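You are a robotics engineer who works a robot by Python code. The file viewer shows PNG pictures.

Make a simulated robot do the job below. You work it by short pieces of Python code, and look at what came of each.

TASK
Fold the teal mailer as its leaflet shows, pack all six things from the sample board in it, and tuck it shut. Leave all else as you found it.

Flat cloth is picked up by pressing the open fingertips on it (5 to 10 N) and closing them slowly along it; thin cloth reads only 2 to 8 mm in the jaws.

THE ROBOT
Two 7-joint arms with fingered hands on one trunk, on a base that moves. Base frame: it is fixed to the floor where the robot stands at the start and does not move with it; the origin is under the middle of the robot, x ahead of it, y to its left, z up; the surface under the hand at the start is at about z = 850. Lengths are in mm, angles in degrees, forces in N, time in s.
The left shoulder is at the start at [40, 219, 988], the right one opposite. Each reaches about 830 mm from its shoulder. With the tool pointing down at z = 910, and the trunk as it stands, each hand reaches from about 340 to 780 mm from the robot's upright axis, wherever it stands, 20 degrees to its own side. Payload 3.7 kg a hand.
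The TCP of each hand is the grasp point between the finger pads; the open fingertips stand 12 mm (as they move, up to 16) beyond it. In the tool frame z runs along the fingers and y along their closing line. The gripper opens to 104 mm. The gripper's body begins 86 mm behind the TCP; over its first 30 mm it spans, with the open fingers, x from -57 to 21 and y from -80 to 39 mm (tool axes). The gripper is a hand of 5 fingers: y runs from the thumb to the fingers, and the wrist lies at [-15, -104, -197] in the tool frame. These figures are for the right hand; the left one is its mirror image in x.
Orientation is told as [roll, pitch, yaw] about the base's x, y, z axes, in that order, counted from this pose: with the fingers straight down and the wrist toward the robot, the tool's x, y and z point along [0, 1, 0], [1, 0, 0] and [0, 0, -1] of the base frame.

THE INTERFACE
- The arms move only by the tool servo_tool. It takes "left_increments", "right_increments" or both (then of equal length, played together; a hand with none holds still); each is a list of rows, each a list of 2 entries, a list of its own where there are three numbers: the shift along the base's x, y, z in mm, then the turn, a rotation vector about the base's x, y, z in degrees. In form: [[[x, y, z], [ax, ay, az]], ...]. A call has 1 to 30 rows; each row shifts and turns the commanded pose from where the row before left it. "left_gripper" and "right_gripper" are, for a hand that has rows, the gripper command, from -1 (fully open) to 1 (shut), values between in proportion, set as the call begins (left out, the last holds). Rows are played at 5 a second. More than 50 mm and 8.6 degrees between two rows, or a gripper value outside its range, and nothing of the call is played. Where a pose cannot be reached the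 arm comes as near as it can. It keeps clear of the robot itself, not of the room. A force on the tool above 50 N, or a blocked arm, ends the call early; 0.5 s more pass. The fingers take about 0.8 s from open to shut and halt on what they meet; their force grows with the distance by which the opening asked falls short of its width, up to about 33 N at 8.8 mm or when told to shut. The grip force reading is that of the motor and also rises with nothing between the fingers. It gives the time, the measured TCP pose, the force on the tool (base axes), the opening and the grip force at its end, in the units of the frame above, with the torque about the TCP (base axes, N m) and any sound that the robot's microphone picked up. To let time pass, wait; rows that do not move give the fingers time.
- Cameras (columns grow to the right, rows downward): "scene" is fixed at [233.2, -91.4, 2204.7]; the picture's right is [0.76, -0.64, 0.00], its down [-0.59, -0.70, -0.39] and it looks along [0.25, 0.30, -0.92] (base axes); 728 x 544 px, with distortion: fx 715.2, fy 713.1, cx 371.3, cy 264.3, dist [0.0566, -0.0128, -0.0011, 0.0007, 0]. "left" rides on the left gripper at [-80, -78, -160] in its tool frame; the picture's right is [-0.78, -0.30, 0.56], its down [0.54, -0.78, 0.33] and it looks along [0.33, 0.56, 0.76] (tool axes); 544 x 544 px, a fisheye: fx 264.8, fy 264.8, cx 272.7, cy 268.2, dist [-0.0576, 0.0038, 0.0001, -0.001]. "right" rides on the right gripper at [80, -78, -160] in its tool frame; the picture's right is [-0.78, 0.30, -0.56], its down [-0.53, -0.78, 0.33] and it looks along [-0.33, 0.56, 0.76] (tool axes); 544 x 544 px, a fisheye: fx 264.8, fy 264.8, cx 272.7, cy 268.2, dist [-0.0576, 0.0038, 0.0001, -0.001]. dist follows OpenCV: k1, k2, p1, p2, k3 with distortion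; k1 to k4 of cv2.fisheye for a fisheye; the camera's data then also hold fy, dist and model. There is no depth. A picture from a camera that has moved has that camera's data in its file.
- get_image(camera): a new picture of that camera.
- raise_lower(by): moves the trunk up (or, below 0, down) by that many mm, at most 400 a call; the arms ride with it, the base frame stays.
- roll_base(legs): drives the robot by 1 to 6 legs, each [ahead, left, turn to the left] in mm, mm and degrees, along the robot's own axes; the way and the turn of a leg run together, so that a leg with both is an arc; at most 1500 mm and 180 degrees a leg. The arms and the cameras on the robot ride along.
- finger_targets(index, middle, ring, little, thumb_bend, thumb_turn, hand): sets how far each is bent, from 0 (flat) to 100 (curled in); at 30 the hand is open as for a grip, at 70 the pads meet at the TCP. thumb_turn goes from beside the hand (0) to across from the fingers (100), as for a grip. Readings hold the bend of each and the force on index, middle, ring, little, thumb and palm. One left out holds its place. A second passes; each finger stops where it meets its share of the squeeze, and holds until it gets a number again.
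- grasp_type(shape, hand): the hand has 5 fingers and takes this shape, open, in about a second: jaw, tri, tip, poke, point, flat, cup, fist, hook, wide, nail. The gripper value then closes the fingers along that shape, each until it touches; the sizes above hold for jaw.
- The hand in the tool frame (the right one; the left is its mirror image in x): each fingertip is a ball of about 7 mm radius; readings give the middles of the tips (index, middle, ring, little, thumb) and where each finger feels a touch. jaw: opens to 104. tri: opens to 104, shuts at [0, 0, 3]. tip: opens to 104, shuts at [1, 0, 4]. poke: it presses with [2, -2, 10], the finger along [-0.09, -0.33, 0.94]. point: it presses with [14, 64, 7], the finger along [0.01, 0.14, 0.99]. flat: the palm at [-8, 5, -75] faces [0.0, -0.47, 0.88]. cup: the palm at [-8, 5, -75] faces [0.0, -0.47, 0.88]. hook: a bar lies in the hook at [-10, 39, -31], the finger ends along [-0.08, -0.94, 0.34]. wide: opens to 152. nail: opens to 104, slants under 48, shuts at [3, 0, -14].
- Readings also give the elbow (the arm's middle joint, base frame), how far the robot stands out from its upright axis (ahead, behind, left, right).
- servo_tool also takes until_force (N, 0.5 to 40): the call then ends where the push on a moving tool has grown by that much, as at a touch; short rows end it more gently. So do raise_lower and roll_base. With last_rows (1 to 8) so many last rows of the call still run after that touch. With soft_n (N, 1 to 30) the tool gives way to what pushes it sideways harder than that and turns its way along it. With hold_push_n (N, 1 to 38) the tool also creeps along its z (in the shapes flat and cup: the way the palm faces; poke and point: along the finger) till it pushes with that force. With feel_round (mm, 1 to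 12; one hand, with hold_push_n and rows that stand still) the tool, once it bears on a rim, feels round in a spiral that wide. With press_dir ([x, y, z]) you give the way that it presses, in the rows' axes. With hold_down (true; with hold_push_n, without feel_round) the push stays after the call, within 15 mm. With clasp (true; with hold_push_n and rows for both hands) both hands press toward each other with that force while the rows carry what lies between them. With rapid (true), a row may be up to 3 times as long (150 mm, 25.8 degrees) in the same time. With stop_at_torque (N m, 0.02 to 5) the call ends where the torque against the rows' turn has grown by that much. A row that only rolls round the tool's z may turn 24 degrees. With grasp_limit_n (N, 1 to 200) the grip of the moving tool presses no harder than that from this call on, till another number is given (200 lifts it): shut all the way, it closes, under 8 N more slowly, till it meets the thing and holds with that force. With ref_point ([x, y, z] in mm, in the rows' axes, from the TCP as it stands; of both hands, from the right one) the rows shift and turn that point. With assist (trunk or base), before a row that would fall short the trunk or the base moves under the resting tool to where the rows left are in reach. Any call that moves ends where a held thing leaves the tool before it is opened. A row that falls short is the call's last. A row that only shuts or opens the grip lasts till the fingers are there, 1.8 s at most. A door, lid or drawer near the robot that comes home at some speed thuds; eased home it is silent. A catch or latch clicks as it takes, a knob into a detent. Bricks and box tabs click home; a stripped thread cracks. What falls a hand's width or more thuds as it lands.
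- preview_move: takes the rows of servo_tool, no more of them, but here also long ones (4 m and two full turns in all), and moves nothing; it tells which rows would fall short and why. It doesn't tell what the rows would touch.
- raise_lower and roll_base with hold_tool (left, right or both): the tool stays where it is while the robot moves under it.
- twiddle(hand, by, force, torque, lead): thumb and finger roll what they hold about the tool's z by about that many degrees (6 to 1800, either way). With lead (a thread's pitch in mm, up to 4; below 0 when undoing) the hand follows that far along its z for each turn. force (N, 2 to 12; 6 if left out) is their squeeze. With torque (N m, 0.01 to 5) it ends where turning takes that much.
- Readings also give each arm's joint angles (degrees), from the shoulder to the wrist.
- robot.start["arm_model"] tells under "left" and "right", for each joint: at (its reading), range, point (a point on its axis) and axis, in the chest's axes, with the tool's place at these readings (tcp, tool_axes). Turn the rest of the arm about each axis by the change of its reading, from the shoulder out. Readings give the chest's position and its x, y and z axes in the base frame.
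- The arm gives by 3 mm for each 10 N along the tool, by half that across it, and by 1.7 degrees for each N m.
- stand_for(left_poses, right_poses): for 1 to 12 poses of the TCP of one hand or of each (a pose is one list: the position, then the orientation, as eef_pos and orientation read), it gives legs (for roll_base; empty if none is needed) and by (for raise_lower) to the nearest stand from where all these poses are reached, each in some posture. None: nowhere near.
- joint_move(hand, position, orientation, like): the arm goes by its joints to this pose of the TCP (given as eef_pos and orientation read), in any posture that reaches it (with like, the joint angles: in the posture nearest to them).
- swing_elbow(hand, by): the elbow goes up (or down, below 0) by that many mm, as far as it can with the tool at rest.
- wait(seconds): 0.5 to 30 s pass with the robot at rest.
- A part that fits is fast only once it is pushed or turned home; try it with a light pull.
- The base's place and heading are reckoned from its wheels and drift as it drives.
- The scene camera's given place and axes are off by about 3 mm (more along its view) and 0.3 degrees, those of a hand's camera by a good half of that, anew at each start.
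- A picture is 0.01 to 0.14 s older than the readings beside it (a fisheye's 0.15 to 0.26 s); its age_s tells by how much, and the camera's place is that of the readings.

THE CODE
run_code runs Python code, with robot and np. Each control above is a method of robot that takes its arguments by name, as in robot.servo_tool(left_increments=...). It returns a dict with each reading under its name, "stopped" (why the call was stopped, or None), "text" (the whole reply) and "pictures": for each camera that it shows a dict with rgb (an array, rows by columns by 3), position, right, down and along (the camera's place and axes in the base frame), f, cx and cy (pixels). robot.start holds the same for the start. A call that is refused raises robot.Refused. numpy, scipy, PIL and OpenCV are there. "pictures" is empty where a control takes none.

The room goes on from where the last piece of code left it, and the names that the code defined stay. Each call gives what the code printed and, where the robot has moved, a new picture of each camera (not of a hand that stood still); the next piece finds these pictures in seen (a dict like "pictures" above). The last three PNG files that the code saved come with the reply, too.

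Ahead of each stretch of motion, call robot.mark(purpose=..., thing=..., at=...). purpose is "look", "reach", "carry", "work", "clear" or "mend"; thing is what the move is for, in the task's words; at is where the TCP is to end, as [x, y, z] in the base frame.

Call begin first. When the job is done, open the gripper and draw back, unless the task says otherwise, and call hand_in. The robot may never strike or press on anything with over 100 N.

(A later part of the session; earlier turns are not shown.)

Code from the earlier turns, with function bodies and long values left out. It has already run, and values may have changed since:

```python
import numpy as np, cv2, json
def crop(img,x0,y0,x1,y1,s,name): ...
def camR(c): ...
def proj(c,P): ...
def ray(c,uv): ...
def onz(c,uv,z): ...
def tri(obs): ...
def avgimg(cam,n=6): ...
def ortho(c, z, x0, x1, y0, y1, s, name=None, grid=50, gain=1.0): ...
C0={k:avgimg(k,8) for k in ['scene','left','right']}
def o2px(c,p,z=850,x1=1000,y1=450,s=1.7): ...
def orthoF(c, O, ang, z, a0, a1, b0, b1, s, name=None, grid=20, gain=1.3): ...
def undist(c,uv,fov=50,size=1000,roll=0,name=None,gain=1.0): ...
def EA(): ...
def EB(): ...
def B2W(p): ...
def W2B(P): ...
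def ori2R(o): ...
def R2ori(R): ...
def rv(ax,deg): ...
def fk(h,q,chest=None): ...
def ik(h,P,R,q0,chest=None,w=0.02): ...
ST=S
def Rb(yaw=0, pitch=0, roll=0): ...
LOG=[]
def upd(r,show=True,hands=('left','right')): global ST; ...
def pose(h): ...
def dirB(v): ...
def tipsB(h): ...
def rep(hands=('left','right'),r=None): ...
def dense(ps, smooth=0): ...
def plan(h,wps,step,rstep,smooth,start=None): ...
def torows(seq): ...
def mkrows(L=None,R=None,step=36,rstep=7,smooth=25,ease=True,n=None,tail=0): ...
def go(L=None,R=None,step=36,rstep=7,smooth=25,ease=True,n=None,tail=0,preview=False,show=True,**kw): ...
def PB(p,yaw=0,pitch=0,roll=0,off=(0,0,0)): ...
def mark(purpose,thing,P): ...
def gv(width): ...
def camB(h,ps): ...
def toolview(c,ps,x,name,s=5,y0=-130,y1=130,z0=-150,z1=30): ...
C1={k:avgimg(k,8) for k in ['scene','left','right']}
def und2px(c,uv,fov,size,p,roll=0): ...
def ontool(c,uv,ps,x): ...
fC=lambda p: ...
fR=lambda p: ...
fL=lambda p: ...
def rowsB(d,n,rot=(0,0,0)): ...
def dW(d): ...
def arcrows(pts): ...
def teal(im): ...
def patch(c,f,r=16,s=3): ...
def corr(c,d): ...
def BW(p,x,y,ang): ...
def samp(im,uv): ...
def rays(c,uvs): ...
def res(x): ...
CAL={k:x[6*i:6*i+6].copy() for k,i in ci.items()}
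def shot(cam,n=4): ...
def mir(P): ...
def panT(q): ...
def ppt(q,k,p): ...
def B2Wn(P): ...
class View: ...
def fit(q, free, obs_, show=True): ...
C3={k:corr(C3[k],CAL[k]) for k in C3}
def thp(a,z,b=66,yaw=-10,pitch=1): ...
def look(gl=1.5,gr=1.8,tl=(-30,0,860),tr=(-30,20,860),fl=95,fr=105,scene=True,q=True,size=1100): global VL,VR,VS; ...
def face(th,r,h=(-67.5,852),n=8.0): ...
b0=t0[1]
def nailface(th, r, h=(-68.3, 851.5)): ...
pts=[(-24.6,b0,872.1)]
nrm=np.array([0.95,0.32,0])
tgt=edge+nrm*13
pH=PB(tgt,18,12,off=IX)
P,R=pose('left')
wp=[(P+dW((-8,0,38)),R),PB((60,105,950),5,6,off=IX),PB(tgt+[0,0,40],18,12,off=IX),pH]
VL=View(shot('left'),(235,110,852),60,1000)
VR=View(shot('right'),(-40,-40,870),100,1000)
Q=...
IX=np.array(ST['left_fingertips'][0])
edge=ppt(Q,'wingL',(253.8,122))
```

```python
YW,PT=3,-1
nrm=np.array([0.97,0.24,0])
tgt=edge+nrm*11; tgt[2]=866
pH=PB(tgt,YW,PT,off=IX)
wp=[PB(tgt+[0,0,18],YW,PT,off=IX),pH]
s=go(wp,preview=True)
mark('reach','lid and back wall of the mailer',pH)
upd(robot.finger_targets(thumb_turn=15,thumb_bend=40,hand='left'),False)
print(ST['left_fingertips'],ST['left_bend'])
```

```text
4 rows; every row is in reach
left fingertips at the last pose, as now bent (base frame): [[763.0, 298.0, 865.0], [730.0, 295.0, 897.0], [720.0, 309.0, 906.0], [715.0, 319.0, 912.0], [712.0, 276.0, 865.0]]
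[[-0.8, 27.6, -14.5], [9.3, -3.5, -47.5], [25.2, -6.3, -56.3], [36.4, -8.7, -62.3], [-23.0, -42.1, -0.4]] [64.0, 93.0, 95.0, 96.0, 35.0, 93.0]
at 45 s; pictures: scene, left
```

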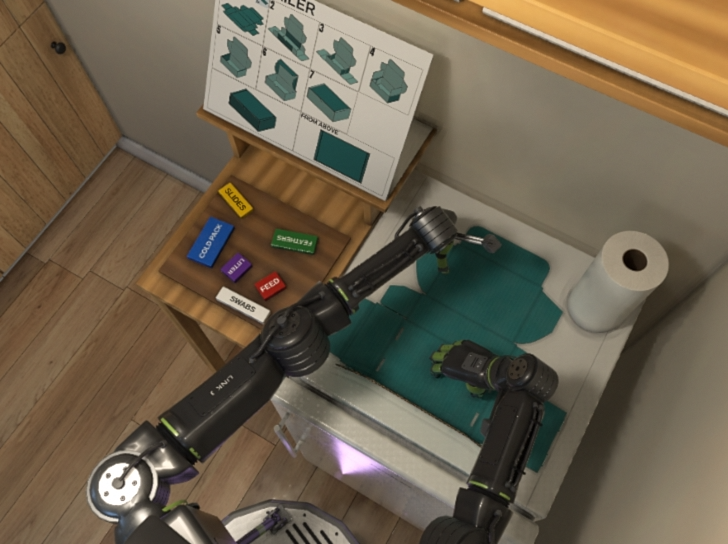

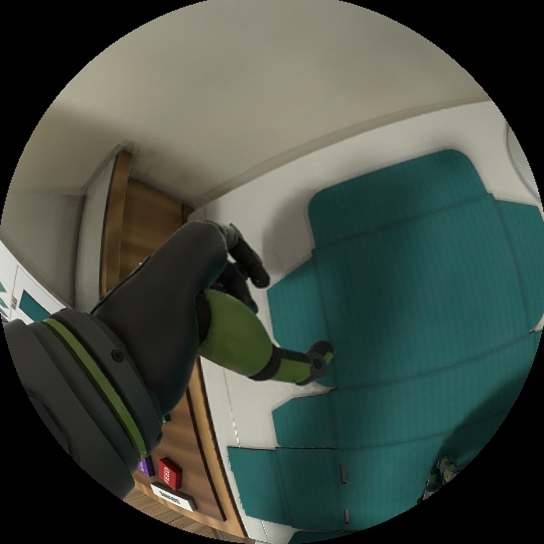

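```python
go([PB(tgt+[-3,0,22],YW,PT,off=IX)],tail=1)
print(ST['left_fingertips'],ST['left_bend'],tipsB('left')[[0,4]],tgt)
```

```text
t 46.1 stopped: None
   | right_touch: [[9.0, 41.2, 12.3], [-9.4, 37.9, 11.7], -, -, [4.6, -43.0, 10.8]]
   | left joints allow a turn about the tool's z of: [40.0, -20.0]
  left tcpB [237.8 118.6 874.1] rpyB [ 0.1 -1.   3.1] F [-1.2  0.8 -0.1] w 78.5 ff [0.1, 0.0, 0.0, 0.0, 0.0, 0.0] elbowB [-125.4  271.8 1061.1]
[[-0.8, 27.6, -14.5], [9.3, -3.5, -47.5], [25.2, -6.3, -56.3], [36.4, -8.7, -62.3], [-58.1, -46.3, -10.6]] [64.0, 93.0, 95.0, 96.0, 33.0, 64.0] [[265.2 119.2 889.1]
 [194.6  58.1 883.8]] [267.4 121.8 866. ]
at 46 s; pictures: scene, left
```

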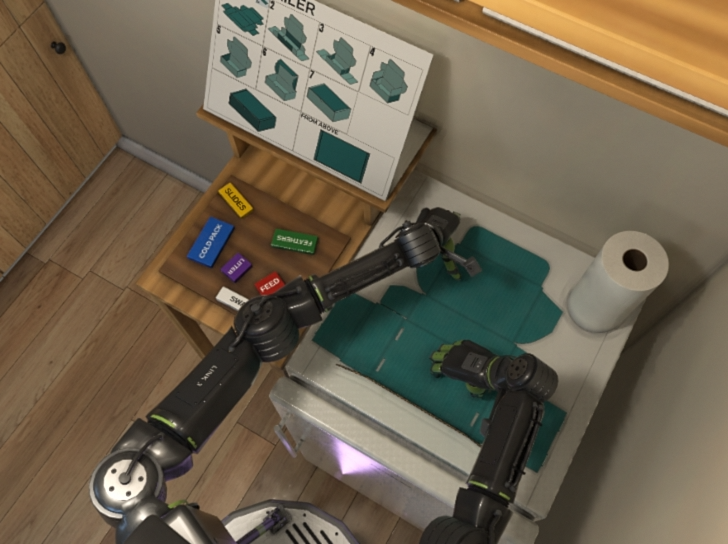

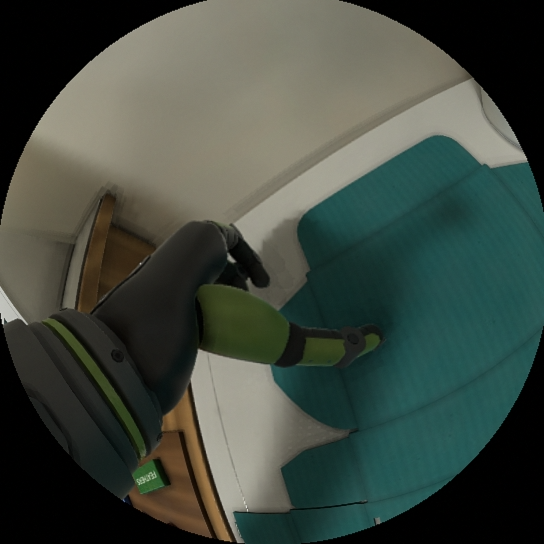

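```python
upd(robot.wait(seconds=1.5),False)
print(ST['left_fingertips'],ST['left_bend'],tipsB('left')[[0,4]])
VL=View(shot('left'),(250,120,852),50,900); VL.img('a.png',Q,gain=1.8);
```

```text
[[-0.8, 27.6, -14.5], [9.3, -3.5, -47.5], [25.2, -6.3, -56.3], [36.4, -8.7, -62.3], [-90.6, -34.1, -41.6]] [64.0, 93.0, 95.0, 96.0, 37.0, 35.0] [[265.3 119.2 889.2]
 [208.   26.2 915. ]]
at 48 s; pictures: scene, left, a.png
```

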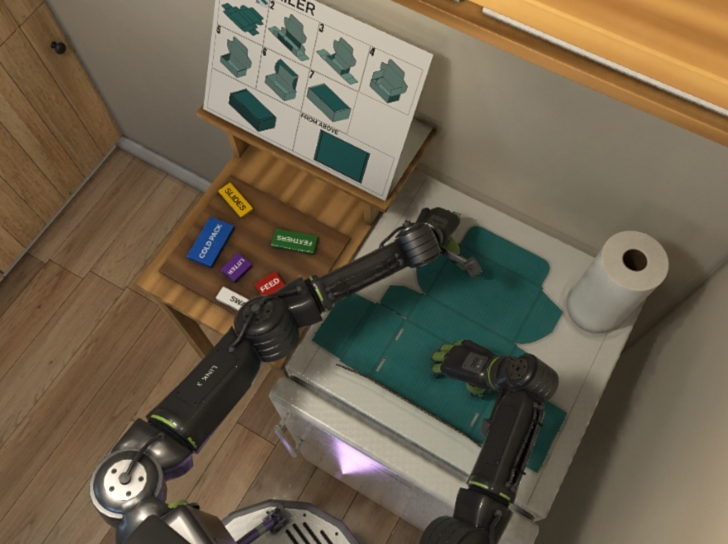

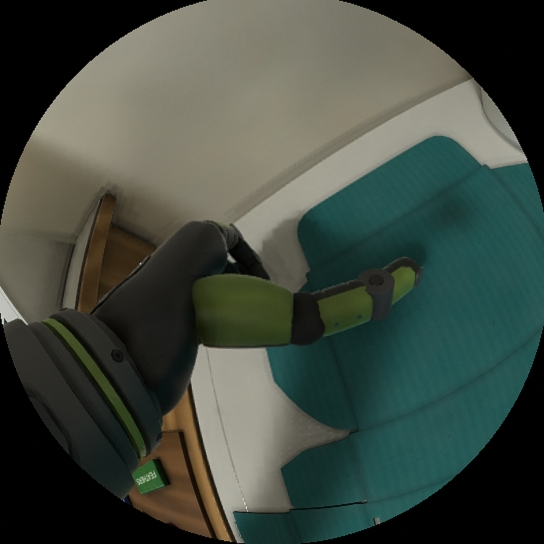

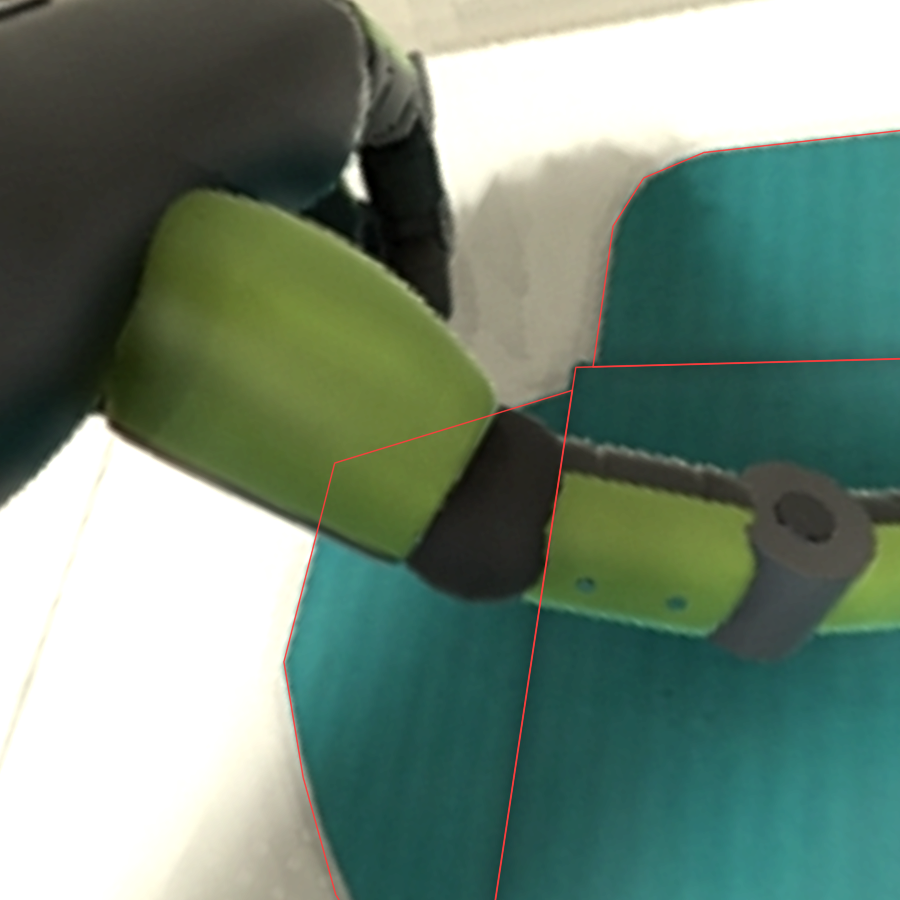

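```python
t0=tipsB('left')[0]
upd(robot.servo_tool(left_increments=rowsB((267.3-t0[0],122-t0[1],865-t0[2]),2)),False)
upd(robot.servo_tool(left_increments=rowsB((0,0,-9),6),until_force=2.5),hands=['left'])
print(tipsB('left')[0],ST['left_fingertips'][0],ST['left_joint angles'])
```

```text
t 50.4 stopped: stopped in row 6 (left hand): the force on the tool changed by as much as was asked; the commanded pose now lies on the row's line, as far along as the tool got
   | left_touch: [[-5.3, 24.4, -6.8], -, -, -, -]
   | right_touch: [[10.3, 41.0, 12.4], [-8.6, 38.0, 11.7], -, -, [4.5, -43.4, 11.3]]
   | left joints allow a turn about the tool's z of: [30.0, -20.0]
   | stopped in row 6 (left hand): the force on the tool changed by as much as was asked; the commanded pose now lies on the row's line, as far along as the tool got
  left tcpB [241.2 121.3 842.1] rpyB [ 0.1 -1.   3.1] F [-0.7 -0.4  2.2] w 105.1 ff [1.6, 0.0, 0.0, 0.0, 0.0, 0.0] elbowB [-129.6  265.7 1049.4]
[268.5 122.  857.1] [-0.8, 27.6, -14.5] [75.4, 17.5, -62.7, 31.1, 40.2, -58.3, 39.9]
at 50 s; pictures: scene, left
```

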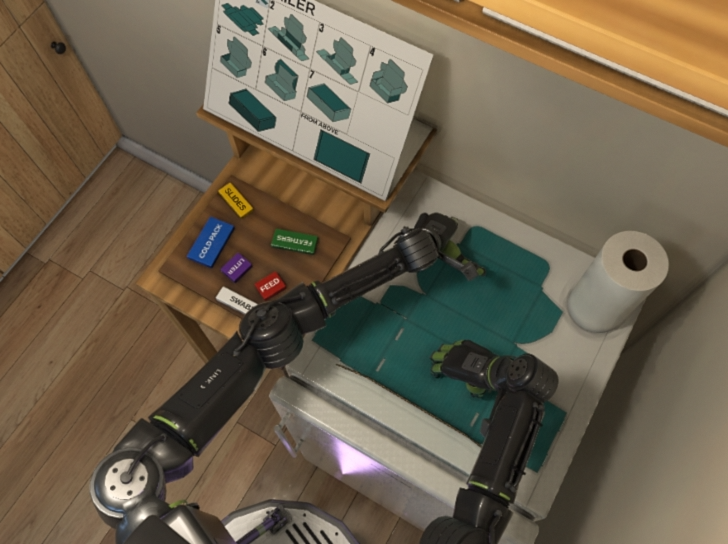

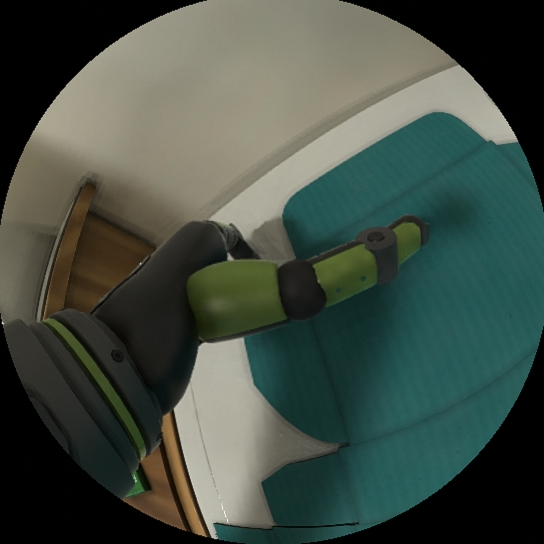

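```python
mark('work','lid and back wall of the mailer',PB((257,121,857),YW,PT,off=IX))
upd(robot.servo_tool(left_increments=rowsB((-6,-1,-0.5),2)+rowsB((-9,-2,-0.3),6),until_force=5))
print(tipsB('left')[0],ST['left_fingertips'][0])
VR=View(shot('right',6),(250,120,860),25,700); VR.img('b.png',None,gain=1.8);
VS=View(shot('scene',6),(200,60,860),16,900); VS.img('c.png',Q,gain=1.4);
```

```text
t 52.6 stopped: stopped in row 8 (left hand): the force on the tool changed by as much as was asked; the commanded pose now lies on the row's line, as far along as the tool got
   | left_touch: [[-3.8, 27.2, -8.0], -, -, -, -]
   | right_touch: [-, [-9.4, 37.6, 11.9], -, -, [3.6, -43.3, 10.7]]
   | left joints allow a turn about the tool's z of: [40.0, -20.0]
   | stopped in row 8 (left hand): the force on the tool changed by as much as was asked; the commanded pose now lies on the row's line, as far along as the tool got
  left tcpB [228.4 120.9 843.6] rpyB [-0.  -1.   3.1] F [2.6 1.5 2. ] w 106.9 ff [3.8, 0.0, 0.1, 0.0, 0.0, 0.0] elbowB [-130.1  280.2 1043.3]
  right tcpB [  6.3 -37.  865.2] rpyB [-0.1 -0.2 88.6] F [-6.4  0.9 24.5] w 61.6 ff [0.1, 16.1, 0.0, 0.1, 8.7, 0.0] elbowB [-273.6 -160.  1065.8]
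[258.4 121.4 858.1] [-1.1, 30.3, -14.0]
at 53 s; pictures: scene, left, b.png, c.png
```

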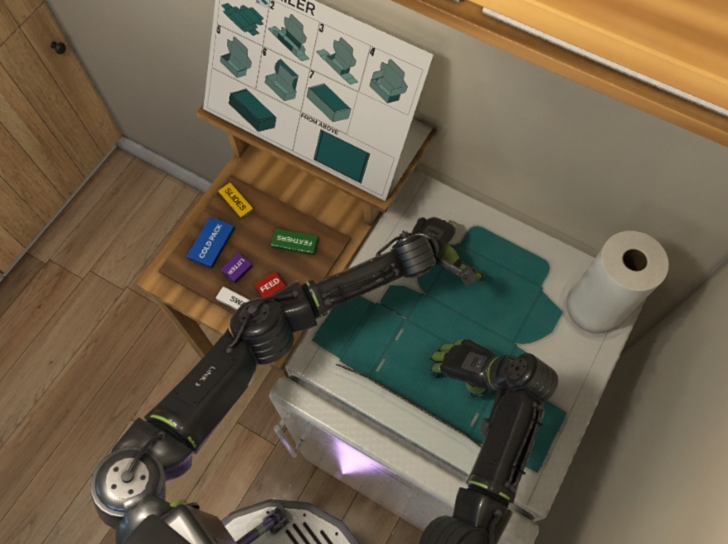

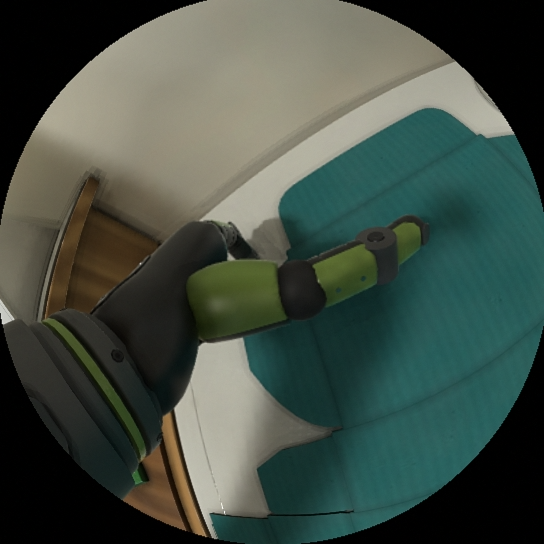

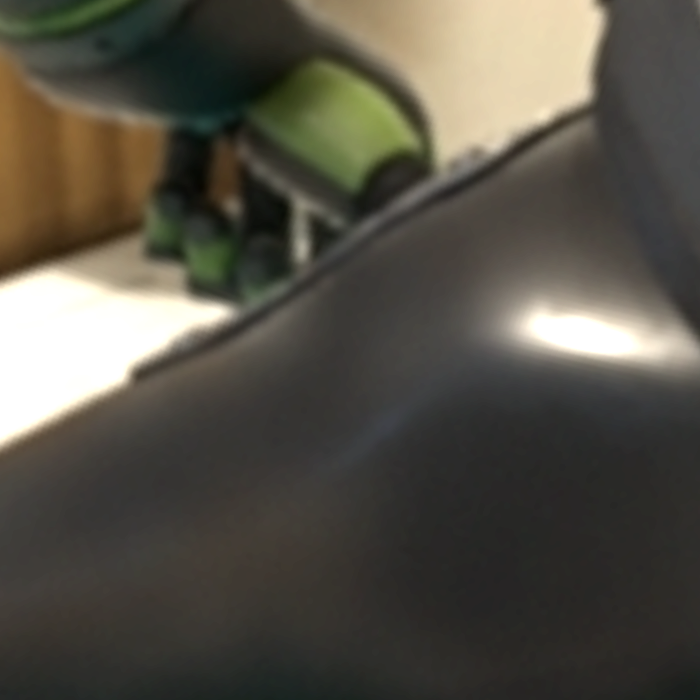

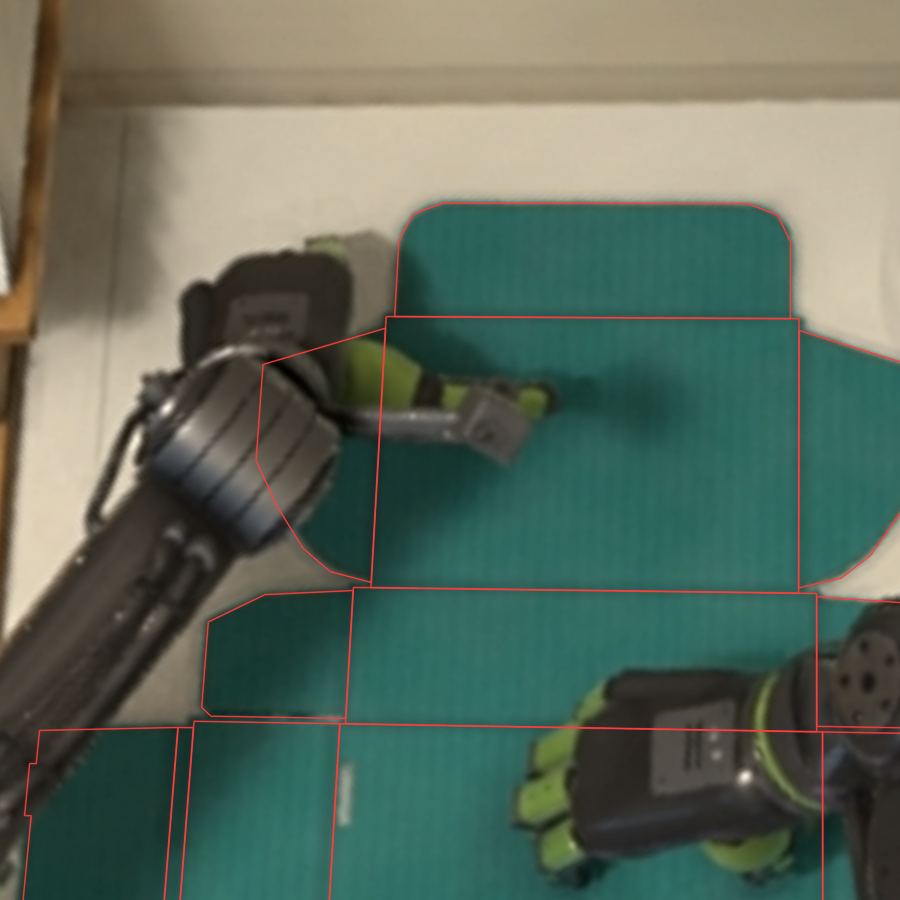

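```python
RB=186.
def lidarc(ths,R=RB): return [(R*np.cos(np.radians(t)),0,R*np.sin(np.radians(t))) for t in ths]
pts=np.array(lidarc([0,0,1,2.5,5,8,11,13])); pts[1:,0]-=2.0; pts[4:,0]-=0.7; pts[1:,1]-=0.5
upd(robot.servo_tool(left_increments=arcrows(pts)+rowsB((0,0,0),2)))
print(tipsB('left')[0],ST['left_fingertips'][0])
```

```text
t 54.6 stopped: None
   | left_mean force: [4.22, 1.8, 0.15]
   | left_touch: [[-4.0, 30.0, -5.8], -, -, -, -]
   | right_mean force: [-5.77, -2.04, 25.5]
   | right_touch: [[9.4, 40.7, 11.9], [-8.7, 36.4, 11.4], -, -, [2.6, -42.5, 11.4]]
   | left joints allow a turn about the tool's z of: [50.0, -30.0]
  left tcpB [222.7 120.7 883.1] rpyB [ 0.1 -0.9  3.1] F [ 4.6  0.1 -0.2] w 108.6 ff [4.4, 0.1, 0.1, 0.0, 0.1, 0.0] elbowB [-127.4  292.2 1054.8]
  right tcpB [  6.5 -37.2 865.2] rpyB [-0.1 -0.2 88.6] F [-6.5  0.1 26.1] w 62.2 ff [2.5, 14.1, 0.0, 0.1, 8.9, 0.0] elbowB [-276.5 -161.6 1065.1]
[254.7 121.4 896.8] [-1.0, 32.2, -13.2]
at 55 s; pictures: scene, left
```

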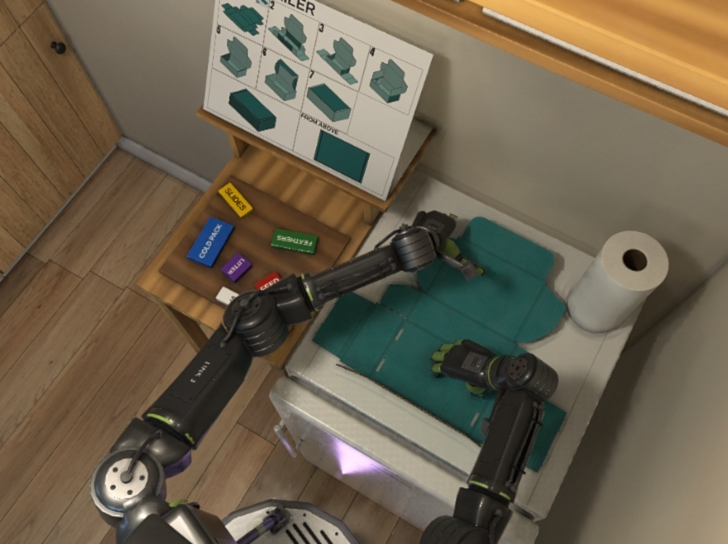

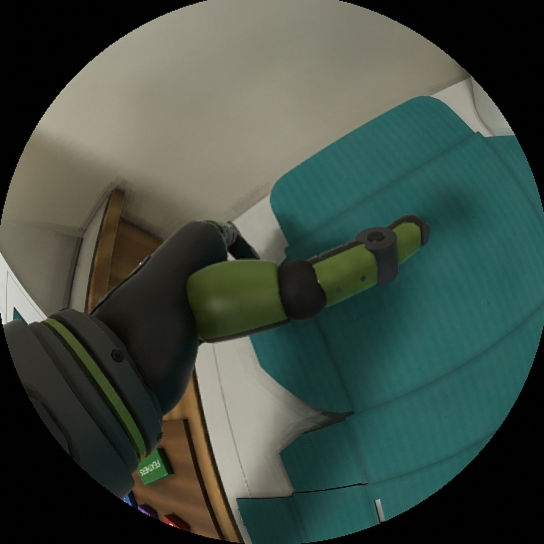

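```python
def lidcmd(th,R,d): t=np.radians(th); return (72+R*np.cos(t)+3+d[0],0,851.5+R*np.sin(t)+7.3+d[1])
pts=[lidcmd(11.9,183.7,(-5.3,0))]+[lidcmd(*z) for z in [(15,183.4,(-5,0)),(20,183,(-4.6,0)),(26,182.5,(-4,0)),(32,182.3,(-3.7,-.2)),(38,182.3,(-3.4,-.4)),(43,182.3,(-3.2,-.5)),(46,182.3,(-3.1,-.5))]]
mark('work','lid and back wall of the mailer',PB((pts[-1][0],121,pts[-1][2]),YW,PT,off=IX))
upd(robot.servo_tool(left_increments=arcrows(pts)+rowsB((0,0,0),2)))
print(tipsB('left')[0],ST['left_fingertips'][0],pts[-1])
Q.update(back=40,lid=8,wingL=4)
VL=View(shot('left'),(130,20,900),100,1000); VL.img('a.png',Q,gain=1.8)
VS=View(shot('scene'),(60,0,880),26,1000); VS.img('c.png',Q,gain=1.4);
```

```text
t 56.9 stopped: None
   | left_mean force: [0.11, 0.18, 0.24]
   | right_mean force: [-2.21, -1.28, 25.09]
   | right_touch: [[9.9, 41.0, 12.0], [-8.2, 38.1, 12.5], -, -, [2.7, -42.4, 11.1]]
   | left joints allow a turn about the tool's z of: [80.0, -60.0]
  left tcpB [170.9 121.2 975.8] rpyB [-0.  -0.9  3. ] F [ 0.3 -0.4  0.2] w 105.4 ff [0.1, 0.1, 0.0, 0.0, 0.1, 0.0] elbowB [-126.3  335.9 1081.5]
  right tcpB [  6.6 -37.3 865.2] rpyB [-0.3 -0.3 88.8] F [-2.6 -1.2 24.6] w 61.9 ff [2.6, 14.4, 0.0, 0.1, 8.0, 0.0] elbowB [-278.5 -157.6 1069.9]
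[198.5 121.8 990.7] [-0.9, 27.8, -14.5] (np.float64(198.5362209346752), 0, np.float64(989.435645601736))
at 57 s; pictures: scene, left, a.png, c.png
```

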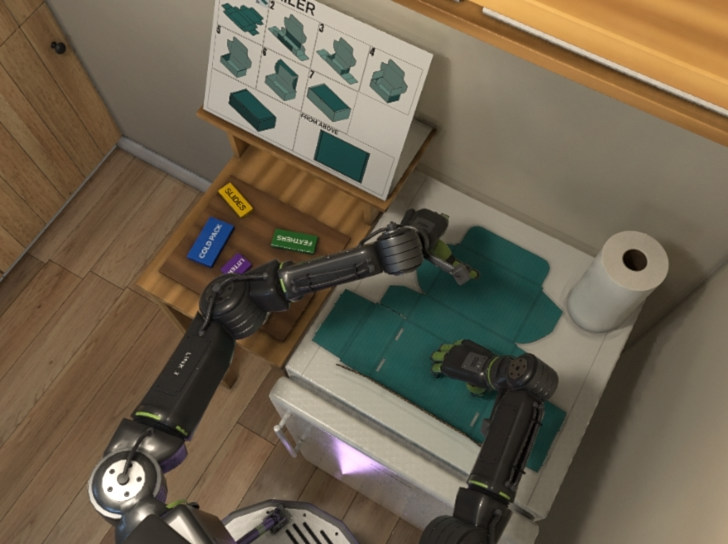

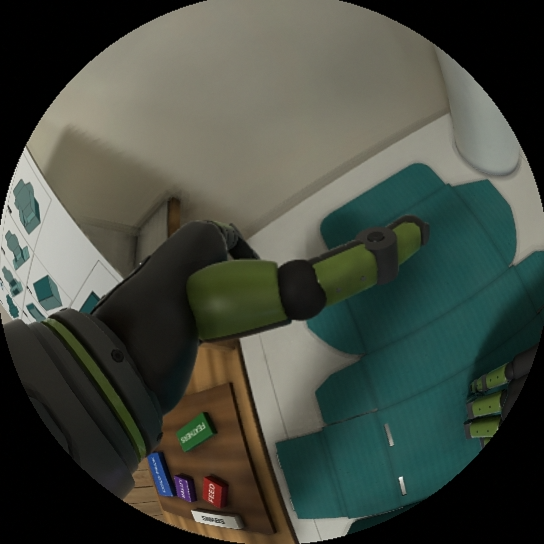

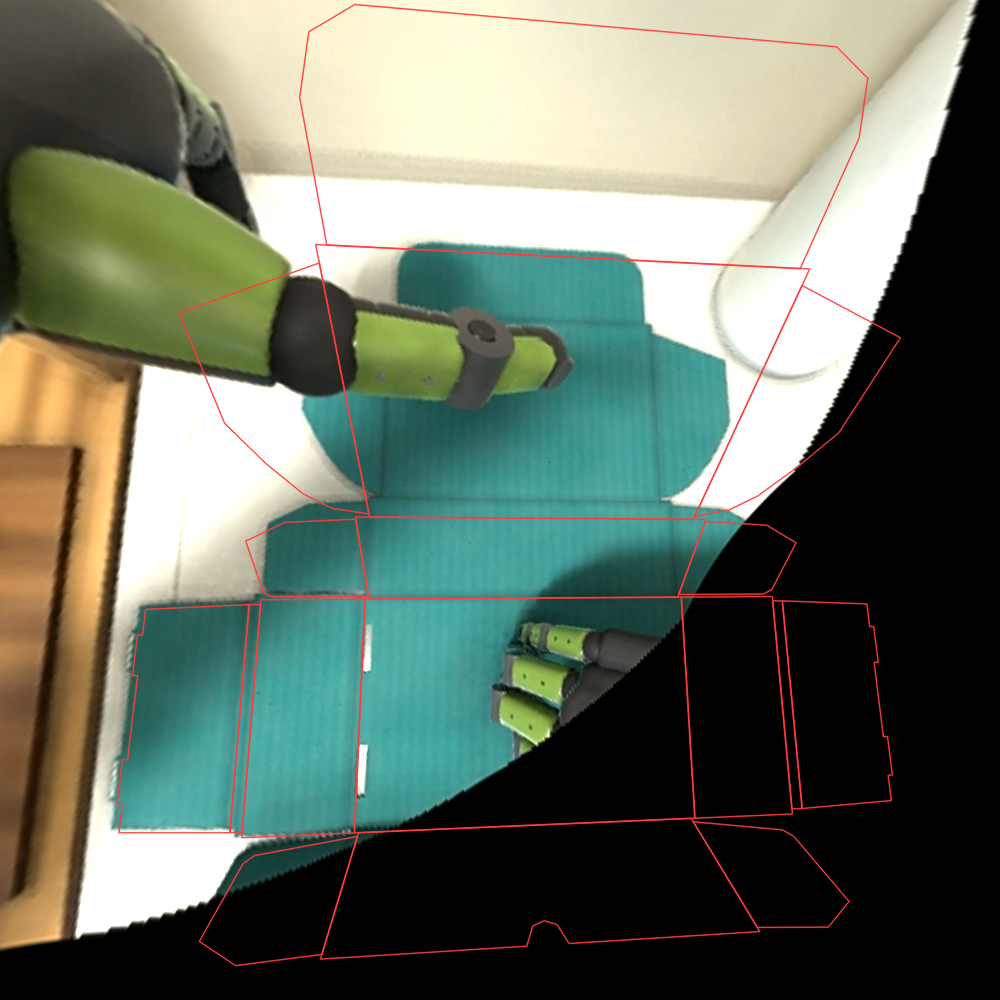

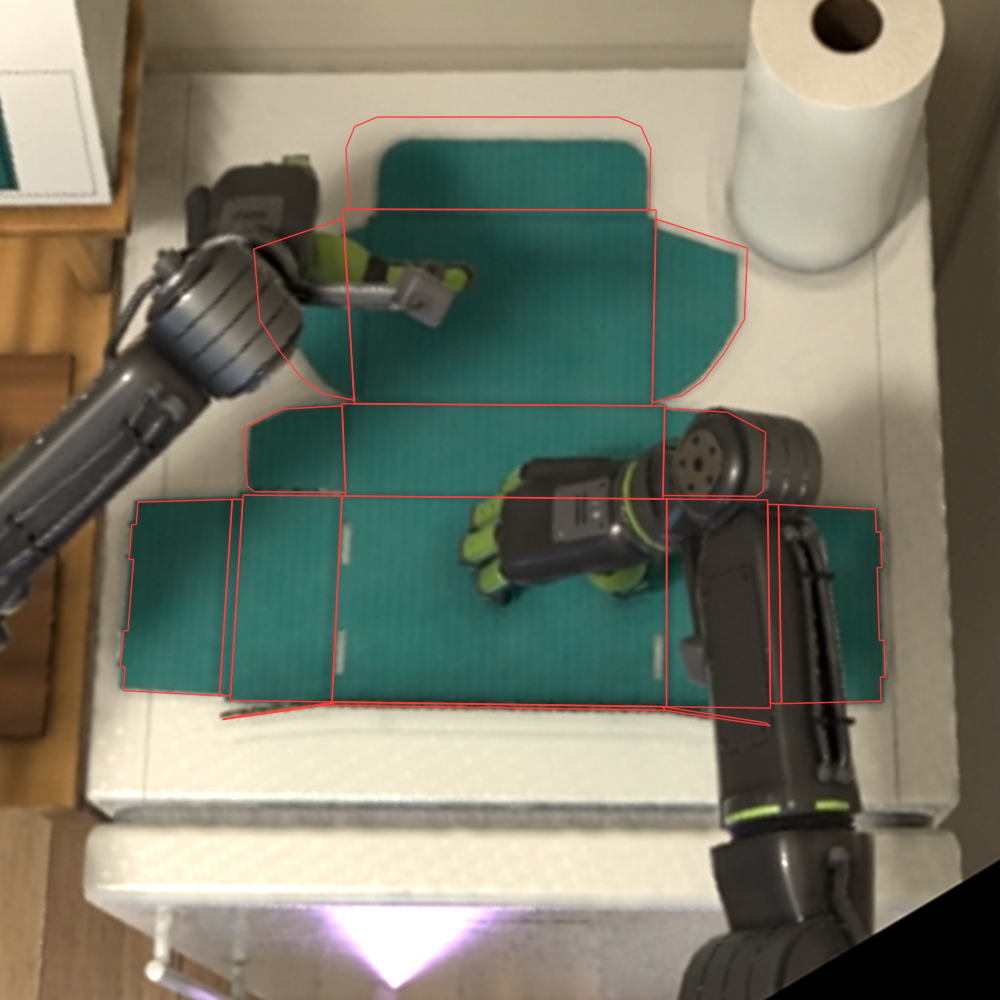

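```python
Q.update(back=0,lid=0,wingL=0)
VL=View(shot('left',6),(190,20,852),80,1400); VL.img('a.png',Q,gain=1.8)
VS=View(shot('scene',8),(200,0,852),15,1100); VS.img('c.png',Q,gain=1.4);
```

```text
at 57 s; pictures: a.png, c.png
```

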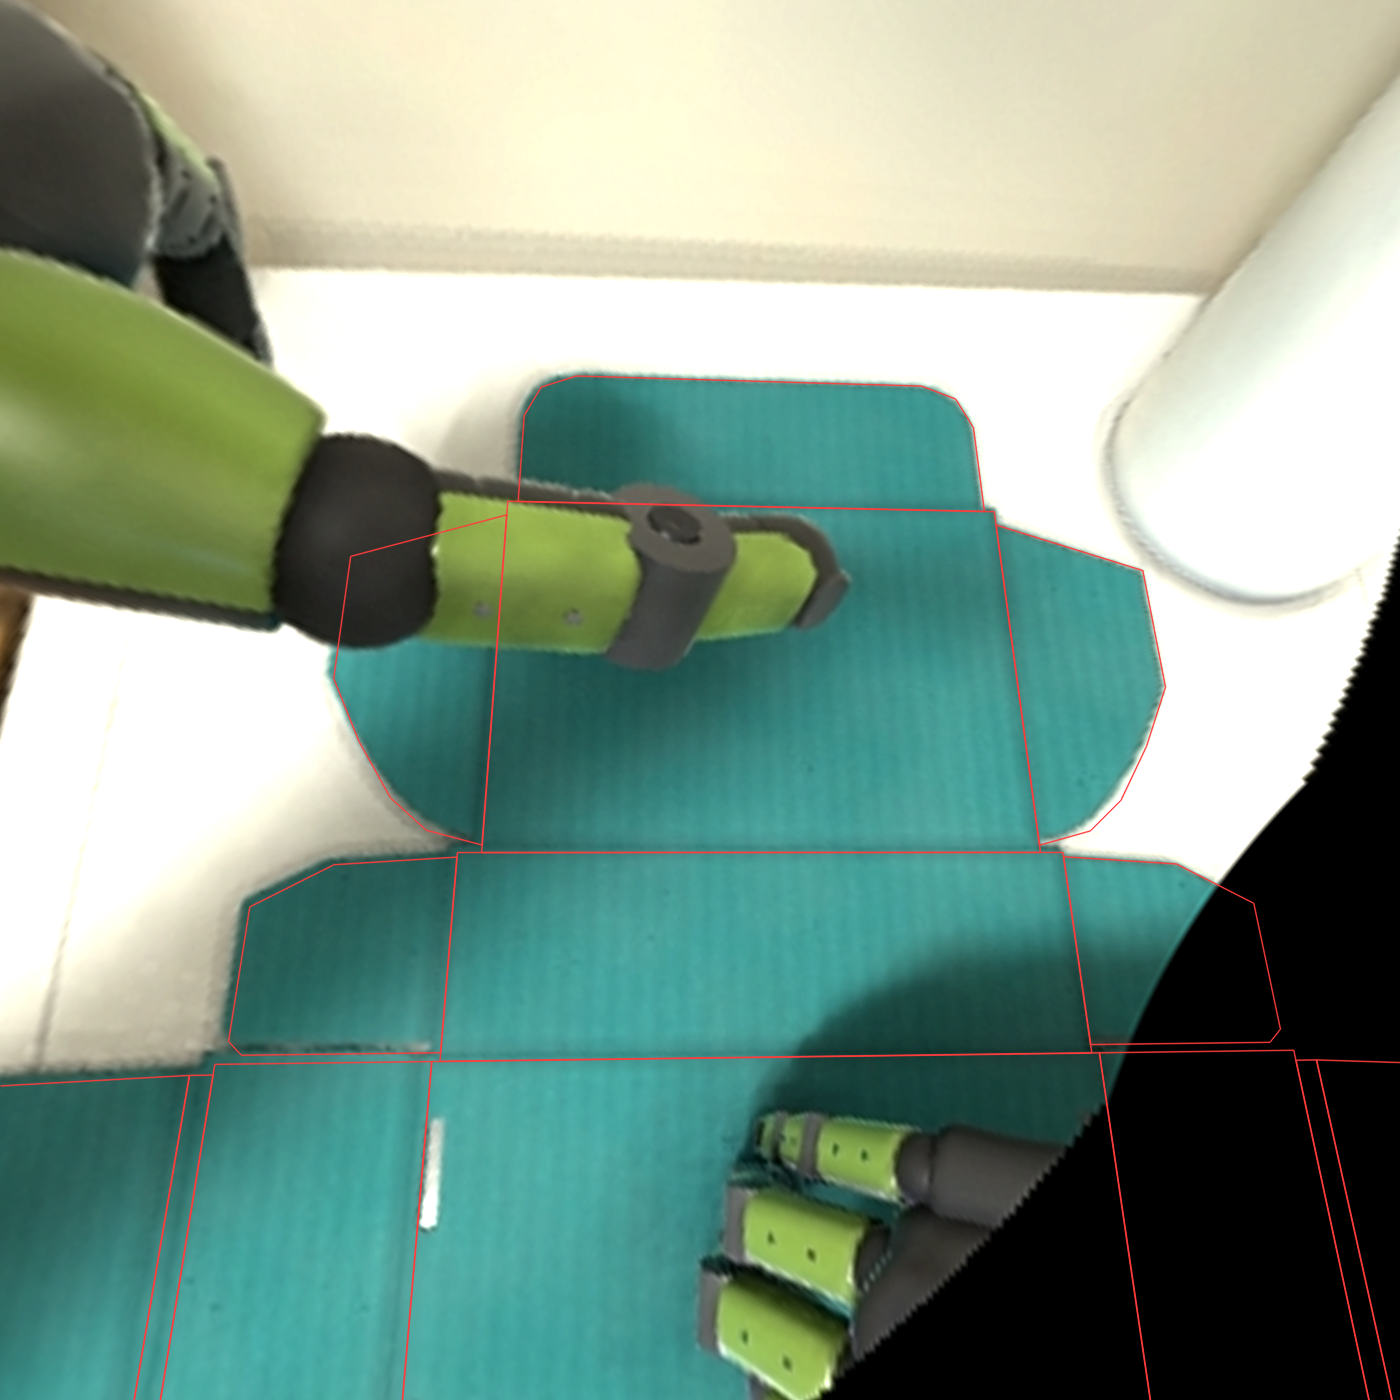

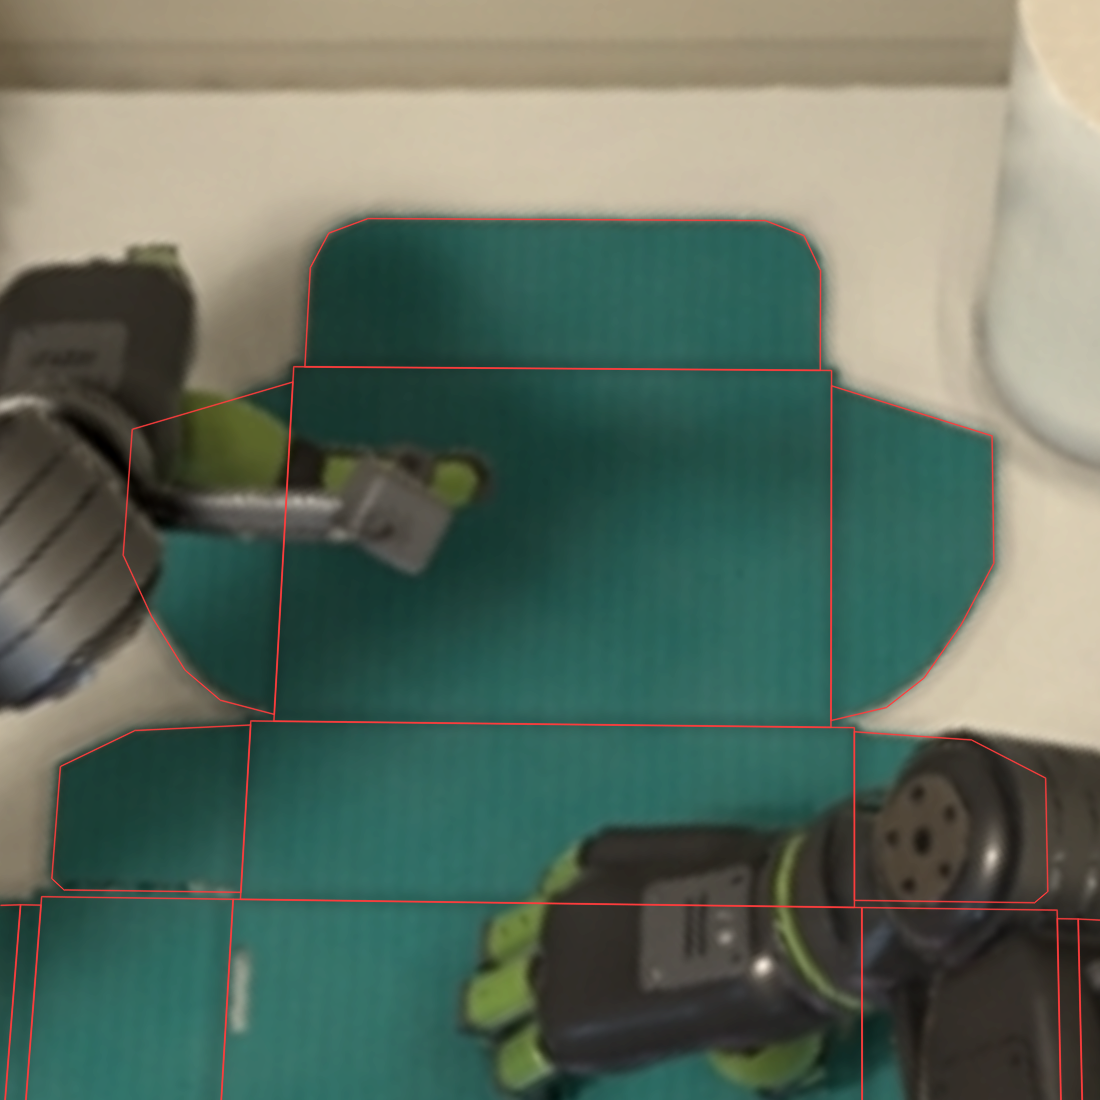

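```python
print([ (l['time'],l['left_finger forces'][4]) for l in LOG if 'left_finger forces' in l and 32<l['time']<37])
G1=shot('left',8); GS=shot('scene',12); G0=corr(C0['left'],CAL['left']); G2=shot('right',8); GS1=corr(C1['scene'],CAL['scene'])
V1=View(G1,(30,430,830),60,1200); V1.img('a.png',gain=1.6)
V2=View(corr(C3['right'],CAL['right']),(30,430,830),45,1000); V2.img('b.png',gain=1.6)
VG=View(GS1,(30,430,830),17,1200); VG.img('c.png',gain=1.4);
```

```text
[(33.4, 0.9), (35.4, 1.0), (36.3, 0.6)]
at 57 s; pictures: a.png, b.png, c.png
```

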